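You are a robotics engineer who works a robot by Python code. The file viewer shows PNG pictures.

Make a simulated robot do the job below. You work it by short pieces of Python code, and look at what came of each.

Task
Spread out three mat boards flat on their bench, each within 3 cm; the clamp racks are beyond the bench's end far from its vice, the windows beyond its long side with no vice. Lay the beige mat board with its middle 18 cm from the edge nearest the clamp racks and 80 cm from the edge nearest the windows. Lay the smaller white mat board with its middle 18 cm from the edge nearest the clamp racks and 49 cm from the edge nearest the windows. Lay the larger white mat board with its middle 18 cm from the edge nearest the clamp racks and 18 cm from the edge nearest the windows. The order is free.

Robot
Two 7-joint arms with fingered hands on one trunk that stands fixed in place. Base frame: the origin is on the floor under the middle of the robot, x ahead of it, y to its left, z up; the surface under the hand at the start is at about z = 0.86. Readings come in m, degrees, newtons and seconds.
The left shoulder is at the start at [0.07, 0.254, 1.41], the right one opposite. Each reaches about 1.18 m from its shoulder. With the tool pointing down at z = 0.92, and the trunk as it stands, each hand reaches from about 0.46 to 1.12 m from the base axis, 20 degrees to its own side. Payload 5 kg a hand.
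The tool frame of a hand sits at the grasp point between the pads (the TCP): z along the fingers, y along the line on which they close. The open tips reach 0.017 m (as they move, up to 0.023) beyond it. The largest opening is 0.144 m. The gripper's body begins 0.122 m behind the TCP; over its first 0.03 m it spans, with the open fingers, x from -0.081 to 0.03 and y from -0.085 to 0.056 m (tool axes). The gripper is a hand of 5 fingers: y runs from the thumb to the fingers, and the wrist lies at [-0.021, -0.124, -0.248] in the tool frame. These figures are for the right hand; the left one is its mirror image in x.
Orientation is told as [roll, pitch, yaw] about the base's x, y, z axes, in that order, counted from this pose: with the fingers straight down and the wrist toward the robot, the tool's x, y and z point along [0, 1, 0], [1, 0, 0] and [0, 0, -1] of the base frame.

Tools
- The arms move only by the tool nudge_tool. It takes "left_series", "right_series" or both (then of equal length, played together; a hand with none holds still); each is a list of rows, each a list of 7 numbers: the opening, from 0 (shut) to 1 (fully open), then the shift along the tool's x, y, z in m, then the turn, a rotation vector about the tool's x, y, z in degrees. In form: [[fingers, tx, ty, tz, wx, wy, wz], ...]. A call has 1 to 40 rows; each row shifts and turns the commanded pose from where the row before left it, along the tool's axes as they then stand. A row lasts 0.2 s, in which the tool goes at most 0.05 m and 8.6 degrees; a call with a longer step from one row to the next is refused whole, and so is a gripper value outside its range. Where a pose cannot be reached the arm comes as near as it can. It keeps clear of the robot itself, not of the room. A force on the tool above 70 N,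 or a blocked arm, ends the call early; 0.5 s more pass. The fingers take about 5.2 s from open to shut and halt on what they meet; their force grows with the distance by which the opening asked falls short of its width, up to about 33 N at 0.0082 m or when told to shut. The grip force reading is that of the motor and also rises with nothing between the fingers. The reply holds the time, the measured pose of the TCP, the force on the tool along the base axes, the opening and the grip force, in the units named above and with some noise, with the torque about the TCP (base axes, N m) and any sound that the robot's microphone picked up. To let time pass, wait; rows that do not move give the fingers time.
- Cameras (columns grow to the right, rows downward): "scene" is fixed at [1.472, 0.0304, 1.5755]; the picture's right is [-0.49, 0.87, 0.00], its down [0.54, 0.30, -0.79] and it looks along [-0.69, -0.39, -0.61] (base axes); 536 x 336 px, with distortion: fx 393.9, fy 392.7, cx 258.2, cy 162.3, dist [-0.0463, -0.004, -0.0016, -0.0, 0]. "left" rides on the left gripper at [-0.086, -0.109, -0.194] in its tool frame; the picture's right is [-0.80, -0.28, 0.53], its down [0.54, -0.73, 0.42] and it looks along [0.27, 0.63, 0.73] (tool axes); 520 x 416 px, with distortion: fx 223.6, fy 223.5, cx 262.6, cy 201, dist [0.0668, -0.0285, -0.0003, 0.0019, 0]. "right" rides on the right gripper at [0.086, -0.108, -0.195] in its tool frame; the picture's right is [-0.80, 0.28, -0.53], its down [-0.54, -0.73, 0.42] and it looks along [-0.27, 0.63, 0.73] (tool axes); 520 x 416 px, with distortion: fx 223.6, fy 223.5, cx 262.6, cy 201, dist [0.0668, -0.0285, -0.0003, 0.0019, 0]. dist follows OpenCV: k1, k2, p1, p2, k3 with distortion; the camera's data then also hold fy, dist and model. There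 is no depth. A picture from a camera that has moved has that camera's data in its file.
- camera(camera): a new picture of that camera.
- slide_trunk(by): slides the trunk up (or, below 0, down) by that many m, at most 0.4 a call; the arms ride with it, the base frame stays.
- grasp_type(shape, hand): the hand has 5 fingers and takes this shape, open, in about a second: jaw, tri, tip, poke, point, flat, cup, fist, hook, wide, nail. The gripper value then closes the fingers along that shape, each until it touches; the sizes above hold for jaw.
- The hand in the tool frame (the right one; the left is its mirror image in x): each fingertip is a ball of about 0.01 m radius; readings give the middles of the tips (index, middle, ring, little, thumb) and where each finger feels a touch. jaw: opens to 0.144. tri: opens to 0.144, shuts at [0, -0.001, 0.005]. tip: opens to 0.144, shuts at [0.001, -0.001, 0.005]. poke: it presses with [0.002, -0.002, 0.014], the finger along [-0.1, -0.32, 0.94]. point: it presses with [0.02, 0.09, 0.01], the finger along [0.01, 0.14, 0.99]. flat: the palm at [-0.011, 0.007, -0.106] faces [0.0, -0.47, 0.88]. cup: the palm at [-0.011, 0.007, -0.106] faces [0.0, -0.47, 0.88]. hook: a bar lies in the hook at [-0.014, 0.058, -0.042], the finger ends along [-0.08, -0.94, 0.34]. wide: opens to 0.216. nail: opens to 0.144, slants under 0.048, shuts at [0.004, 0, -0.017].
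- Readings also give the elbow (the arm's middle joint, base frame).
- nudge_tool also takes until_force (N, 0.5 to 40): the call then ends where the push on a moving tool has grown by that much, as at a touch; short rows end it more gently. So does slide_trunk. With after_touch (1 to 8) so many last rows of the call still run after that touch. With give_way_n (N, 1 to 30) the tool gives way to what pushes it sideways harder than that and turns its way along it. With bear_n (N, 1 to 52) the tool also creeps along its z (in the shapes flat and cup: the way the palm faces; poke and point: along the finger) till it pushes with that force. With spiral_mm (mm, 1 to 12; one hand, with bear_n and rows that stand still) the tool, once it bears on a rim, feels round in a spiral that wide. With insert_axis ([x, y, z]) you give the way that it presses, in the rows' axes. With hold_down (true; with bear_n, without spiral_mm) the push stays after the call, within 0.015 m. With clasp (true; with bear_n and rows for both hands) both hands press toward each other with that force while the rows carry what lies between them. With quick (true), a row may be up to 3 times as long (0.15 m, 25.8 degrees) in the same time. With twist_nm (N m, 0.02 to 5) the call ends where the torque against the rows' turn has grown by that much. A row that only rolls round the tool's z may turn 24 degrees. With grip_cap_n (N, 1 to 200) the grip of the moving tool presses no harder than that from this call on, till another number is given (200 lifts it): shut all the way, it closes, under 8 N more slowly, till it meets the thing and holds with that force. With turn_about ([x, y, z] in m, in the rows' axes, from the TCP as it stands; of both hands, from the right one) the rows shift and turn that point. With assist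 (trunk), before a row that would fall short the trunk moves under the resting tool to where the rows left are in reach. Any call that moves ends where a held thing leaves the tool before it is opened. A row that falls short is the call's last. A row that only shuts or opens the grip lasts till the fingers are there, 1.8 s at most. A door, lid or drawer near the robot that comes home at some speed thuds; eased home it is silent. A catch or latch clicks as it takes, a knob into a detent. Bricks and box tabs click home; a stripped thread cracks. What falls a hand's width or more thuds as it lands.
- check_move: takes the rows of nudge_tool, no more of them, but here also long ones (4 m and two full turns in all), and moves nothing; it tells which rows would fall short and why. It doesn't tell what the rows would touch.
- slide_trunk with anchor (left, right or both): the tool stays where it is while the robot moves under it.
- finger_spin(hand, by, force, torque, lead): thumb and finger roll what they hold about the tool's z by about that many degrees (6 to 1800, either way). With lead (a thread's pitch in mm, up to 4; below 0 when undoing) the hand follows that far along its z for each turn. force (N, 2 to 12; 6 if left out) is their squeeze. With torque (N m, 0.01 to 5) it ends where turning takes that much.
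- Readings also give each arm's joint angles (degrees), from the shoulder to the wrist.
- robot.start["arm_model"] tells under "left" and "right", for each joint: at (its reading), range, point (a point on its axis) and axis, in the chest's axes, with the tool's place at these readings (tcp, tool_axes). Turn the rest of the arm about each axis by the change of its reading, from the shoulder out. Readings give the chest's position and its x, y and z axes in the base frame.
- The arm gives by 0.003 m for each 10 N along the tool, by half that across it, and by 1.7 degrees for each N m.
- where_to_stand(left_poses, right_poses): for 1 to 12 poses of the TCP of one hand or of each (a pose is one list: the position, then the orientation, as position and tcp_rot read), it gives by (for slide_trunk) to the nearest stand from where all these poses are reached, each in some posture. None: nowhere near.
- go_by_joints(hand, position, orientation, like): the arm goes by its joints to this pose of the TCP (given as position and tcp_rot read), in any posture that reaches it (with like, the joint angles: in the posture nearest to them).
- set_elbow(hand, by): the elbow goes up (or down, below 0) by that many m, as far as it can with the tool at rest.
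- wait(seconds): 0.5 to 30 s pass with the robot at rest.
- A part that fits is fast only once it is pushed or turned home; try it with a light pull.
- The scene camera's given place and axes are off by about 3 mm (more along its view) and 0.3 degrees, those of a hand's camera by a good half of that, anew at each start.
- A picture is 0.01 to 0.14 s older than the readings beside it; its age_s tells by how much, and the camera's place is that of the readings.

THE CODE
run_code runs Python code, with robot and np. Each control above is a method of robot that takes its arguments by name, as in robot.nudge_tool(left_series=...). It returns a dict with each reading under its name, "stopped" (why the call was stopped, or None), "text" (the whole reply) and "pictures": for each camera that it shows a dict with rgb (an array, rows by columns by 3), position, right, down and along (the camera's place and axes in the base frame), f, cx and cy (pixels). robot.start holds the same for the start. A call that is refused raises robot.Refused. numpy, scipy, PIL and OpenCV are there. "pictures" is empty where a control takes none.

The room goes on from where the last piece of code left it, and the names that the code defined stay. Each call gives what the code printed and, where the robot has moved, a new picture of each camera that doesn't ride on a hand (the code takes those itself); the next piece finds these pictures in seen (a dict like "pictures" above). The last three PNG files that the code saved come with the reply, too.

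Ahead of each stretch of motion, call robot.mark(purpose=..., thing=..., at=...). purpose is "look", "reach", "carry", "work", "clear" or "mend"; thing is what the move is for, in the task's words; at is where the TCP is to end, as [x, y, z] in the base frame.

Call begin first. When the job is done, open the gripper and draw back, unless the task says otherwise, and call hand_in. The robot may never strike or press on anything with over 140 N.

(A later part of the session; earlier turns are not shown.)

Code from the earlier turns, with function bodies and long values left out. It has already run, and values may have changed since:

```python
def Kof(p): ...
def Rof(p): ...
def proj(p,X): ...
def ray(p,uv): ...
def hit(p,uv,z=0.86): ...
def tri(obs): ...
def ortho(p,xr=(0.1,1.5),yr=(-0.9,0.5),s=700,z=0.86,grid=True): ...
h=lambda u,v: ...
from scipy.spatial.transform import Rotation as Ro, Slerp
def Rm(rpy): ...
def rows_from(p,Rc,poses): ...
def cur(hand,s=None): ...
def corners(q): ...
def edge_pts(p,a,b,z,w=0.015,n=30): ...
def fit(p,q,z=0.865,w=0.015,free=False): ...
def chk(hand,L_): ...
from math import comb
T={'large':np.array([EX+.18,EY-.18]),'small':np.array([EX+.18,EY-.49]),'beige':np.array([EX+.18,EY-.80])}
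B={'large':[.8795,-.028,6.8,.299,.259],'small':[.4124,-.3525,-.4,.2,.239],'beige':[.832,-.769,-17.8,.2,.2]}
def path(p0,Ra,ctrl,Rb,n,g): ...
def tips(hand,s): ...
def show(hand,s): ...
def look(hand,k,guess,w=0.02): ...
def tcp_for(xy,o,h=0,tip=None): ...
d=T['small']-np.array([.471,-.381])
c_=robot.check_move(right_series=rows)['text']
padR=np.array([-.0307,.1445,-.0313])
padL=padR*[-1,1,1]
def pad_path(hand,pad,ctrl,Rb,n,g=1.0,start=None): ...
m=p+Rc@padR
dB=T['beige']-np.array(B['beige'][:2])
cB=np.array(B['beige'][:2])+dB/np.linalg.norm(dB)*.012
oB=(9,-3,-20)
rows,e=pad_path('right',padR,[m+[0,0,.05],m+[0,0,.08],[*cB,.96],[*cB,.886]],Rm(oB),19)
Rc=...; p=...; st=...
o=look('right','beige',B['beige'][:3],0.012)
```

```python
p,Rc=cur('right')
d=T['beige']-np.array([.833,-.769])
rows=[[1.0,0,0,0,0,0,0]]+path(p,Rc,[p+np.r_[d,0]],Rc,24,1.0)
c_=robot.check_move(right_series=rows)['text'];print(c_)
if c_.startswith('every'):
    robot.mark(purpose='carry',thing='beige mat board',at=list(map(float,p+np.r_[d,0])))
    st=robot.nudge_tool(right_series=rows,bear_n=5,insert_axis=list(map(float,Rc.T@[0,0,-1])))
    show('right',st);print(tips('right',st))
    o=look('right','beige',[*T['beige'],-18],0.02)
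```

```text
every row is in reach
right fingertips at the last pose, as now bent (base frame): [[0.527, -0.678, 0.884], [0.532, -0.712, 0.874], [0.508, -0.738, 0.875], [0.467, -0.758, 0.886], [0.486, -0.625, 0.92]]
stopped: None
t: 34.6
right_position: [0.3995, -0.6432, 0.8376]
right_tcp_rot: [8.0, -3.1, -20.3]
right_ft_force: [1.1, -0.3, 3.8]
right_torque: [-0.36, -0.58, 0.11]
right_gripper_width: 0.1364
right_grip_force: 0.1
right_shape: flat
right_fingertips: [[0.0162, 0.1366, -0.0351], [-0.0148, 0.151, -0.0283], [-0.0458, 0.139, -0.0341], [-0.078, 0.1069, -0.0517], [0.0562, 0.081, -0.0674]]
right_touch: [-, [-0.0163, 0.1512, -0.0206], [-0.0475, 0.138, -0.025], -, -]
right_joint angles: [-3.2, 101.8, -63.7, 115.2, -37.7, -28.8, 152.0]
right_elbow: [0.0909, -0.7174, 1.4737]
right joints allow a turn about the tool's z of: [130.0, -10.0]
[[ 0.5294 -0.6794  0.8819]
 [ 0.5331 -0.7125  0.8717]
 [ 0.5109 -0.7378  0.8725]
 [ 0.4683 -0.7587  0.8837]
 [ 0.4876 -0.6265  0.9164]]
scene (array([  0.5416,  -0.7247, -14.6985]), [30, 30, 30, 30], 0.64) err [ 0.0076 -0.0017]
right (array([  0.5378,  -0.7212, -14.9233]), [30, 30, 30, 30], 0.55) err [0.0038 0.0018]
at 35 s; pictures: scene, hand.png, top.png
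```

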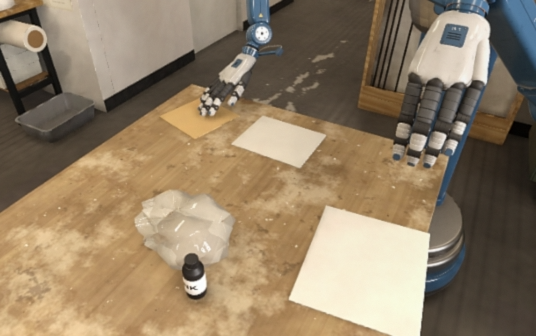

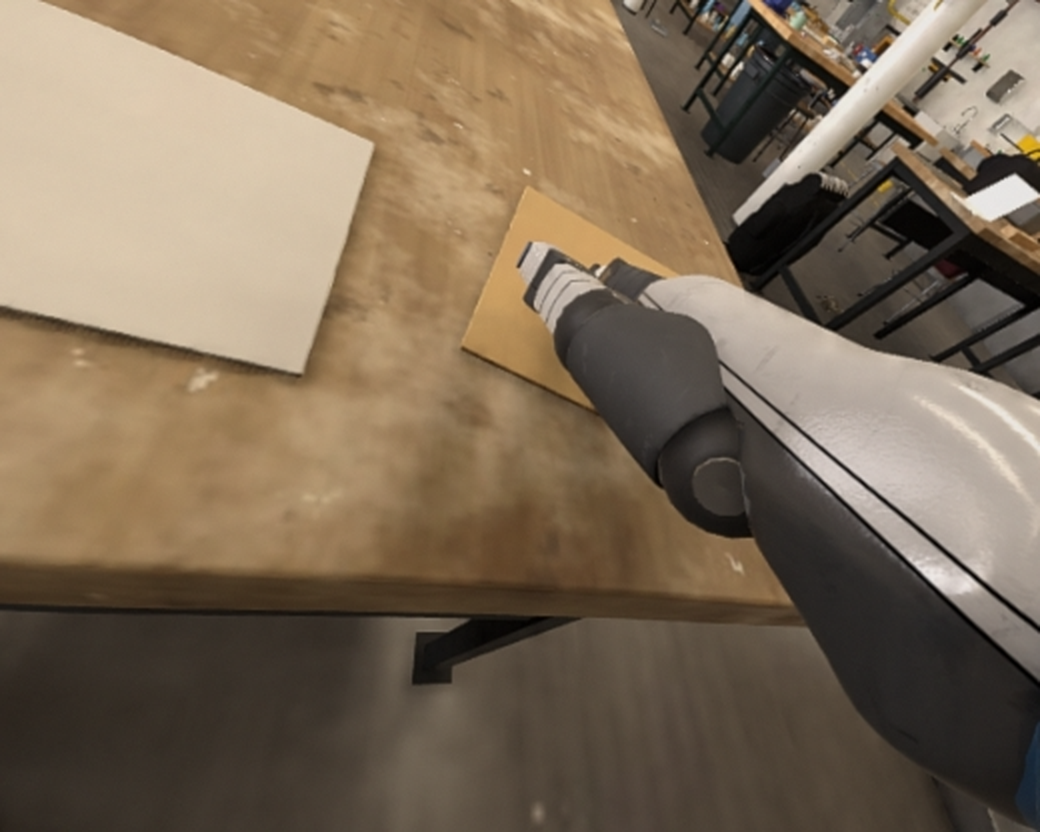

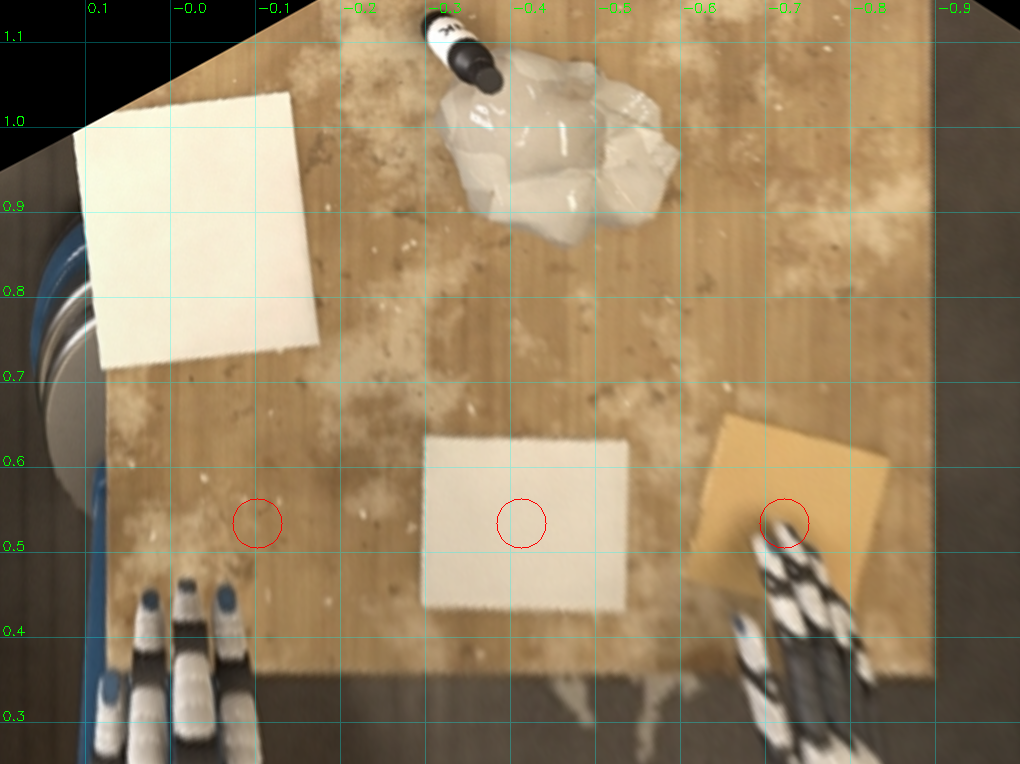

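```python
p,Rc=cur('right');m=p+Rc@padR
rr,eR=pad_path('right',padR,[m+[0,0,.08],m+[0,0,.12],m+[-.01,-.02,.17]],Rm((5,4,-15)),11)
print(robot.check_move(right_series=rr)['text'])
dL=T['large']-np.array(B['large'][:2])
cL=np.array(B['large'][:2])+dL/np.linalg.norm(dL)*.02
for oL in [(-9,-3,-20),(-9,-3,-35),(-9,-3,-45)]:
    rows,e=pad_path('left',padL,[[*cL,1.0],[*cL,.888]],Rm(oL),14)
    r2,e2=pad_path('left',padL,[[*cL,.872]],Rm(oL),2,start=e)
    r3,e3=pad_path('left',padL,[[*(cL+dL),.872]],Rm(oL),14,start=e2)
    r4,e4=pad_path('left',padL,[[*(cL+dL),.97],[*(cL+dL+[.03,.03]),1.04]],Rm(oL),8,start=e3)
    print(oL,robot.check_move(left_series=rows+r2+r3+r4)['text'])
```

```text
every row is in reach
right fingertips at the last pose, as now bent (base frame): [[0.518, -0.699, 1.046], [0.523, -0.733, 1.035], [0.504, -0.76, 1.039], [0.465, -0.785, 1.056], [0.476, -0.65, 1.087]]
(-9, -3, -20) every row is in reach
left fingertips at the last pose, as now bent (base frame): [[0.469, -0.097, 1.008], [0.478, -0.075, 1.003], [0.487, -0.053, 1.005], [0.492, -0.027, 1.027], [0.318, -0.033, 1.0]]
(-9, -3, -35) left hand would fall short: row 37 (row 37: joint 4 at its end (1 is at the shoulder); short by 0.005 m and 0.0 degrees; the last pose is in reach with the trunk moved by 0.05 m; with assist the robot looks for a place from which the rows are in reach)
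left fingertips at the last pose, as now bent (base frame): [[0.466, -0.078, 1.008], [0.481, -0.059, 1.003], [0.495, -0.04, 1.005], [0.506, -0.016, 1.027], [0.337, 0.023, 0.999]]
(-9, -3, -45) every row is in reach
left fingertips at the last pose, as now bent (base frame): [[0.466, -0.064, 1.007], [0.485, -0.048, 1.002], [0.502, -0.032, 1.005], [0.517, -0.011, 1.027], [0.357, 0.058, 0.999]]
at 35 s; pictures: scene
```

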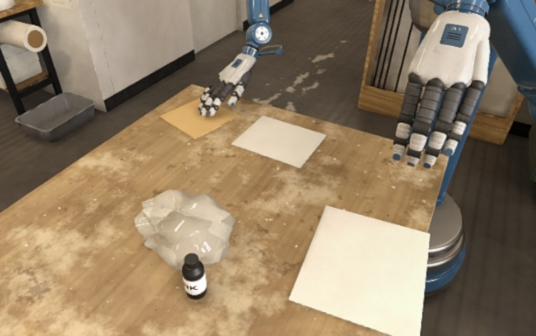

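```python
robot.mark(purpose='clear',thing='beige mat board',at=list(map(float,eR[0])))
st=robot.nudge_tool(right_series=rr);show('right',st)
oL=(-9,-3,-20)
rows,e=pad_path('left',padL,[[*cL,1.0],[*cL,.888]],Rm(oL),17)
robot.mark(purpose='reach',thing='larger white mat board',at=list(map(float,e[0]-[0,0,.015])))
st=robot.grasp_type(shape='flat',hand='left')
st=robot.nudge_tool(left_series=rows);show('left',st);print(tips('left',st))
if not st['stopped'] and abs(st['left_ft_force'][2])<2:
    p,Rc=cur('left')
    down=rows_from(p,Rc,[(1.0,p-[0,0,.003*(i+1)],Rc) for i in range(10)])
    st=robot.nudge_tool(left_series=down,until_force=4);show('left',st);print(tips('left',st))
o=look('left','large',B['large'][:3],0.012)
print(fit(o['scene'],[.54,-.724,-15,.2,.2]))
```

```text
stopped: None
t: 37.4
right_position: [0.3794, -0.6755, 1.0226]
right_tcp_rot: [5.7, 5.0, -15.0]
right_ft_force: [-0.8, -0.5, 0.6]
right_torque: [0.01, 0.03, -0.02]
right_gripper_width: 0.1364
right_grip_force: 0.1
right_shape: flat
right_fingertips: [[0.0162, 0.1366, -0.0351], [-0.0148, 0.151, -0.0283], [-0.0458, 0.139, -0.0341], [-0.078, 0.1069, -0.0517], [0.0562, 0.081, -0.0674]]
right_joint angles: [9.3, 125.4, -65.9, 122.7, -26.6, -4.5, 146.5]
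right_elbow: [0.0459, -0.655, 1.6551]
right joints allow a turn about the tool's z of: [190.0, -360.0]
stopped: None
t: 42.7
left_position: [0.7124, -0.0156, 0.8545]
left_tcp_rot: [-8.9, -2.9, -20.1]
left_ft_force: [-0.5, -0.6, 0.0]
left_torque: [-0.03, -0.02, 0.03]
left_gripper_width: 0.1363
left_grip_force: 0.1
left_shape: flat
left_fingertips: [[-0.0159, 0.1354, -0.0346], [0.0153, 0.1514, -0.0281], [0.0476, 0.1386, -0.034], [0.0772, 0.1042, -0.0472], [-0.0568, 0.0794, -0.0667]]
left_joint angles: [30.7, 23.0, -51.0, 98.9, 23.1, -62.1, 36.5]
left_elbow: [0.313, 0.4117, 1.0421]
left joints allow a turn about the tool's z of: [200.0, -90.0]
[[ 0.8341 -0.0712  0.8979]
 [ 0.8599 -0.0488  0.8875]
 [ 0.8591 -0.0136  0.8877]
 [ 0.8372  0.0277  0.8944]
 [ 0.7676 -0.0846  0.9331]]
stopped: stopped in row 9 (left hand): the force on the tool changed by as much as was asked; the commanded pose now lies on the row's line, as far along as the tool got
t: 45.0
left_position: [0.7135, -0.0148, 0.8353]
left_tcp_rot: [-8.6, -4.1, -19.8]
left_ft_force: [-0.8, 0.2, 1.9]
left_torque: [-0.09, -0.43, 0.03]
left_gripper_width: 0.1363
left_grip_force: 0.0
left_shape: flat
left_fingertips: [[-0.0159, 0.1354, -0.0346], [0.0153, 0.1514, -0.0281], [0.0461, 0.138, -0.0341], [0.0772, 0.1042, -0.0472], [-0.0568, 0.0794, -0.0667]]
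left_touch: [-, [0.016, 0.1489, -0.0188], [0.0478, 0.1368, -0.024], -, -]
left_joint angles: [29.3, 22.8, -51.1, 97.6, 21.3, -59.3, 36.4]
left_elbow: [0.3063, 0.4117, 1.036]
left joints allow a turn about the tool's z of: [190.0, -100.0]
stopped in row 9 (left hand): the force on the tool changed by as much as was asked; the commanded pose now lies on the row's line, as far along as the tool got
[[ 0.8345 -0.0696  0.8815]
 [ 0.8604 -0.0471  0.8716]
 [ 0.8584 -0.0131  0.8719]
 [ 0.8372  0.0293  0.8778]
 [ 0.7674 -0.0833  0.9152]]
scene (array([ 0.8791, -0.0299,  6.7379]), [30, 30, 30, 23], 0.85) err [0.3451 0.0731]
left (array([ 0.8778, -0.0265,  6.8098]), [30, 30, 30, 30], 0.73) err [0.3438 0.0765]
(array([  0.5345,  -0.7254, -14.6953]), [30, 30, 30, 30], 0.92)
at 45 s; pictures: scene, hand.png, top.png
```

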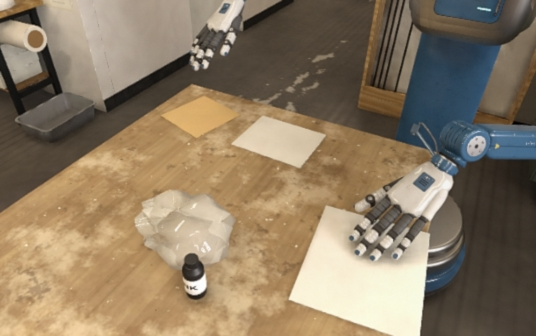

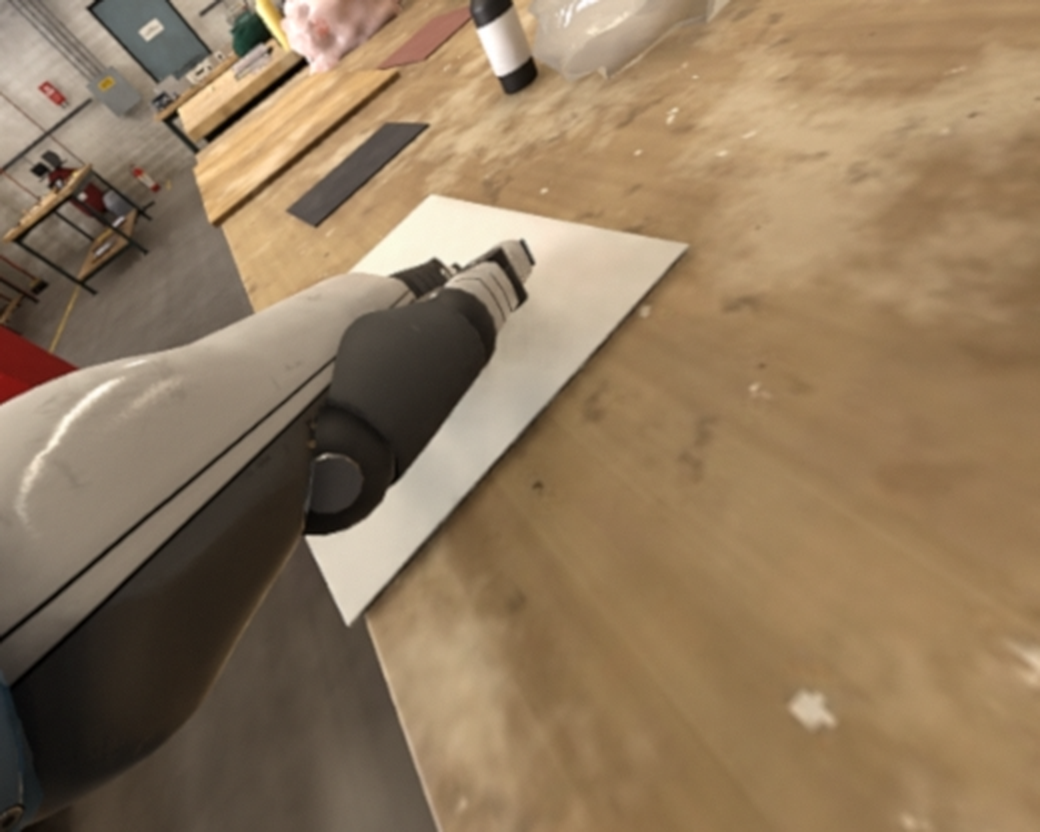

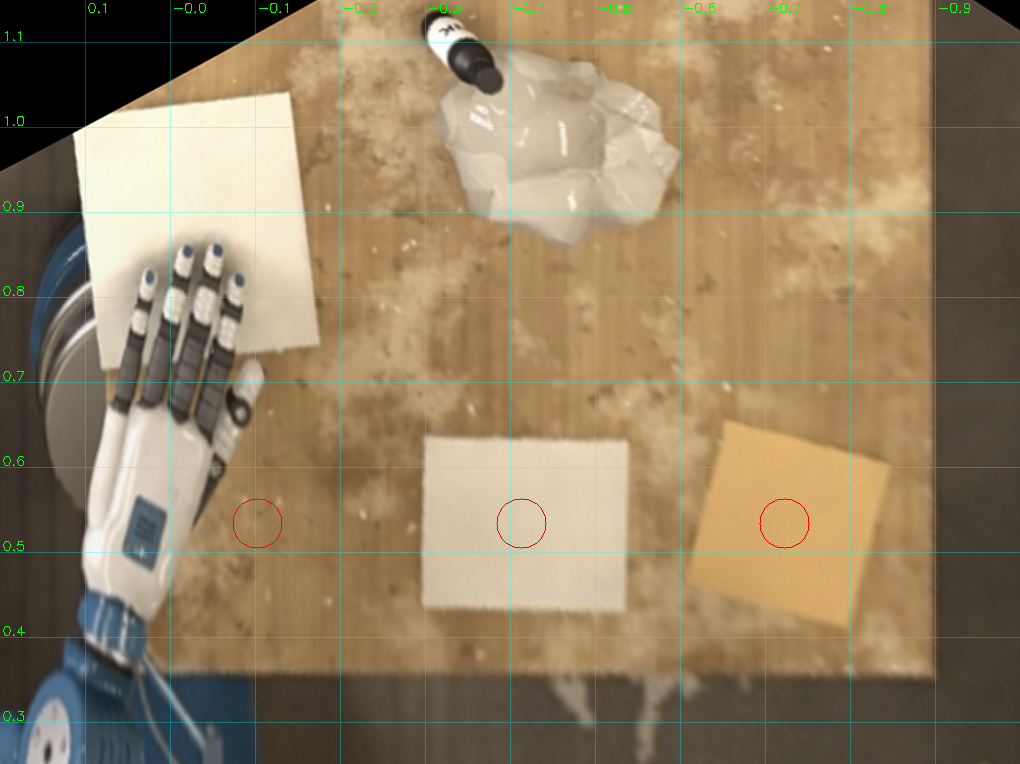

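```python
p,Rc=cur('left')
d=T['large']-np.array([.879,-.028])
rows=[[1.0,0,0,0,0,0,0]]*2+path(p,Rc,[p+np.r_[d,0]],Rc,27,1.0)
c_=robot.check_move(left_series=rows)['text'];print(c_)
if c_.startswith('every'):
    robot.mark(purpose='carry',thing='larger white mat board',at=list(map(float,p+np.r_[d,0])))
    st=robot.nudge_tool(left_series=rows,bear_n=6,insert_axis=list(map(float,Rc.T@[0,0,-1])))
    show('left',st);print(tips('left',st))
    o=look('left','large',[*T['large'],6.8],0.02)
```

```text
every row is in reach
left fingertips at the last pose, as now bent (base frame): [[0.488, -0.144, 0.887], [0.513, -0.122, 0.876], [0.511, -0.088, 0.876], [0.49, -0.045, 0.883], [0.421, -0.158, 0.922]]
stopped: None
t: 51.2
left_position: [0.3683, -0.0887, 0.8354]
left_tcp_rot: [-9.0, -4.4, -19.7]
left_ft_force: [0.3, 0.6, 5.4]
left_torque: [-0.15, -0.77, 0.12]
left_gripper_width: 0.1363
left_grip_force: 0.1
left_shape: flat
left_fingertips: [[-0.0159, 0.1354, -0.0346], [0.0153, 0.1514, -0.0281], [0.0463, 0.1387, -0.0337], [0.0772, 0.1042, -0.0472], [-0.0568, 0.0794, -0.0667]]
left_touch: [-, [0.0161, 0.1494, -0.0203], [0.0476, 0.1381, -0.0263], -, -]
left_joint angles: [-0.1, 22.6, -62.4, 128.8, -14.4, -73.8, 50.1]
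left_elbow: [0.0863, 0.4059, 0.9667]
left joints allow a turn about the tool's z of: [310.0, -60.0]
[[ 0.4893 -0.1429  0.8823]
 [ 0.5152 -0.1206  0.8723]
 [ 0.5138 -0.0866  0.872 ]
 [ 0.4918 -0.0441  0.8778]
 [ 0.422  -0.1564  0.916 ]]
scene (array([ 0.5396, -0.1031,  4.1549]), [30, 30, 30, 30], 0.86) err [ 0.0056 -0.0001]
left (array([ 0.5351, -0.0989,  4.0946]), [30, 30, 30, 30], 0.67) err [0.0011 0.0041]
at 51 s; pictures: scene, hand.png, top.png
```

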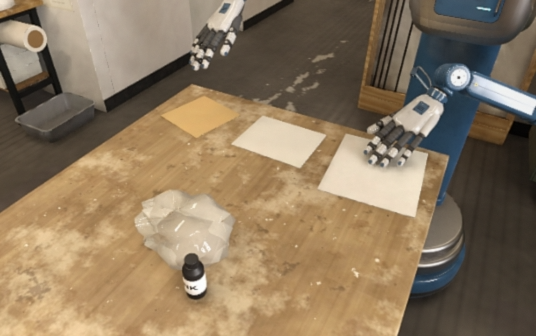

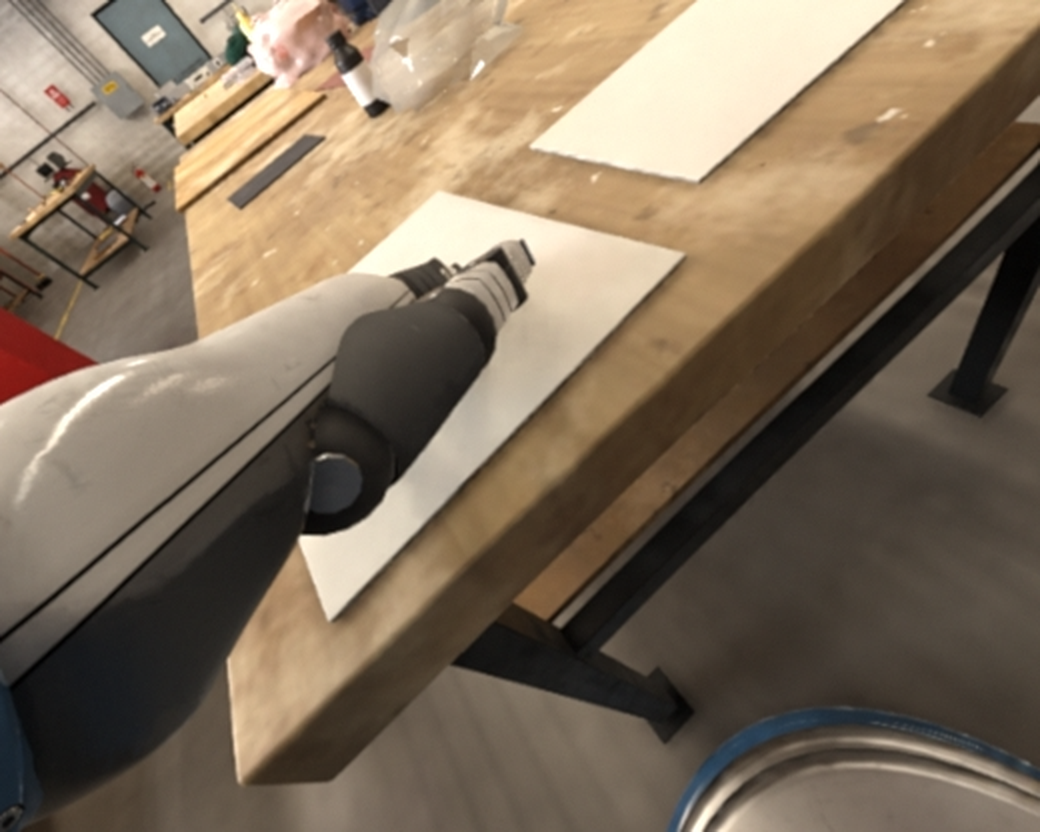

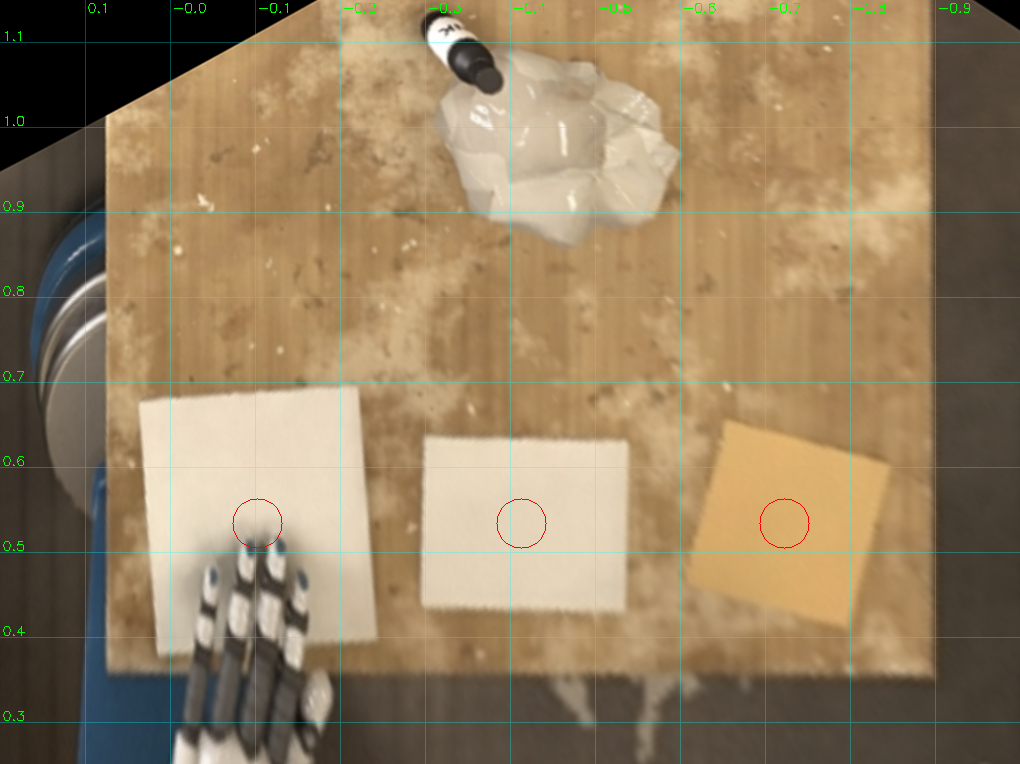

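```python
p,Rc=cur('left');m=p+Rc@padL
rl,eL=pad_path('left',padL,[m+[0,0,.08],m+[0,0,.12],m+[.06,0,.17]],Rm((-5,0,-15)),11)
c_=robot.check_move(left_series=rl)['text'];print(c_)
if c_.startswith('every'):
    robot.mark(purpose='clear',thing='larger white mat board',at=list(map(float,eL[0])))
    st=robot.nudge_tool(left_series=rl);show('left',st);print(tips('left',st),tips('right',st))
    o=look('left','large',[*T['large'],4],0.02)
    s_=o['scene']
    ex=np.median(edge_pts(s_,(.355,-.25),(.355,-.88),.8625),0)[0];ey=np.median(edge_pts(s_,(.4,.077),(1.0,.077),.8625),0)[1]
    print(ex,ey)
    for k,a in [('beige',-15),('small',-1),('large',4)]:
        f=fit(s_,[*T[k],a]+B[k][3:],w=.012);print(k,f,'from end',round(f[0][0]-ex,3),'from window side',round(ey-f[0][1],3))
```

```text
every row is in reach
left fingertips at the last pose, as now bent (base frame): [[0.556, -0.148, 1.042], [0.578, -0.123, 1.032], [0.575, -0.09, 1.036], [0.55, -0.05, 1.047], [0.493, -0.171, 1.079]]
stopped: None
t: 53.8
left_position: [0.4281, -0.0999, 1.0096]
left_tcp_rot: [-5.0, 1.3, -15.5]
left_ft_force: [0.4, 0.2, -0.5]
left_torque: [-0.01, -0.01, -0.01]
left_gripper_width: 0.1363
left_grip_force: 0.1
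left_shape: flat
left_fingertips: [[-0.0159, 0.1354, -0.0346], [0.0155, 0.1512, -0.0269], [0.0463, 0.1387, -0.0337], [0.0772, 0.1042, -0.0472], [-0.0568, 0.0794, -0.0667]]
left_joint angles: [13.9, 5.0, -54.8, 135.9, -6.1, -109.5, 40.3]
left_elbow: [0.204, 0.2659, 0.9613]
left joints allow a turn about the tool's z of: [270.0, -10.0]
[[ 0.5559 -0.1486  1.0424]
 [ 0.5791 -0.1233  1.0316]
 [ 0.5755 -0.0899  1.036 ]
 [ 0.551  -0.0499  1.0475]
 [ 0.4926 -0.1705  1.0792]] [[ 0.5171 -0.6991  1.0472]
 [ 0.5223 -0.7318  1.0361]
 [ 0.5029 -0.7591  1.0399]
 [ 0.4644 -0.7838  1.0569]
 [ 0.4761 -0.6503  1.088 ]]
scene (array([ 0.5329, -0.1033,  4.231 ]), [30, 30, 30, 30], 0.97) err [-0.0011 -0.0003]
left (array([ 0.5313, -0.1008,  4.3437]), [30, 30, 30, 30], 0.87) err [-0.0027  0.0022]
0.3545 0.0755
beige (array([  0.5347,  -0.7252, -14.9805]), [30, 30, 30, 30], 0.91) from end 0.18 from window side 0.801
small (array([ 0.5342, -0.4167, -1.2947]), [30, 30, 30, 30], 0.98) from end 0.18 from window side 0.492
large (array([ 0.5328, -0.1033,  4.2248]), [30, 30, 30, 30], 0.96) from end 0.178 from window side 0.179
at 54 s; pictures: scene, hand.png, top.png
```

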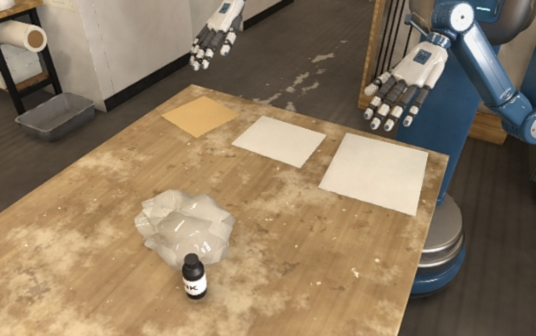

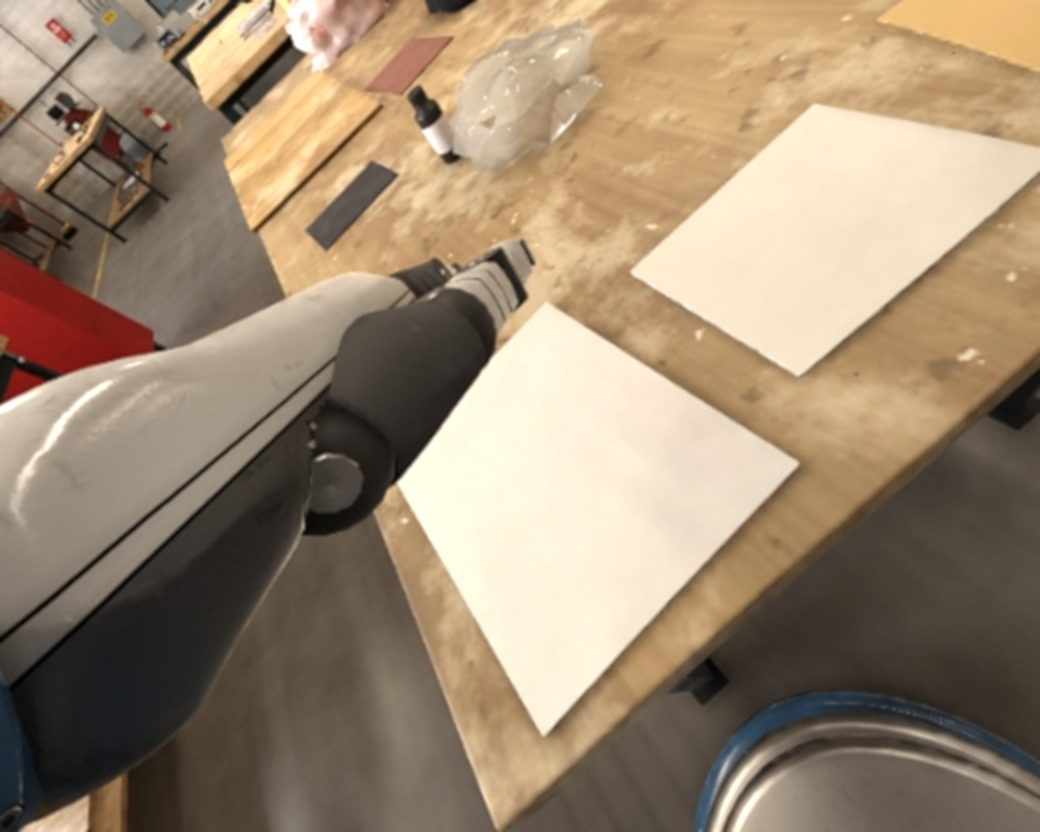

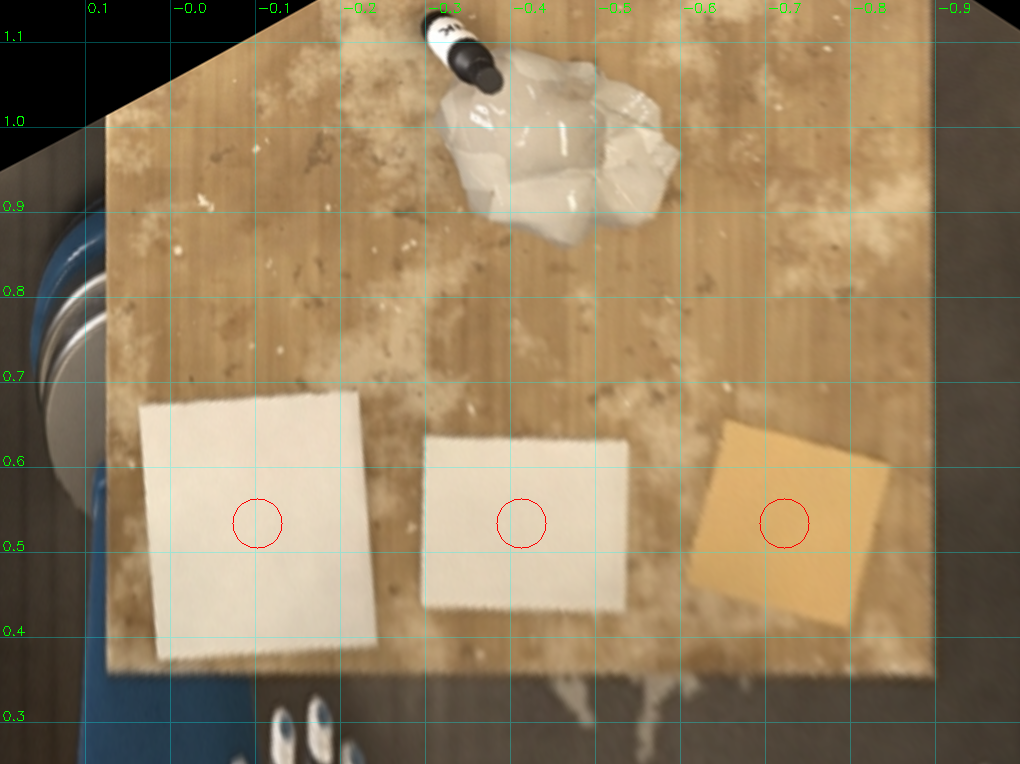

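Request:
hand_in()

```text
Handed in.
```

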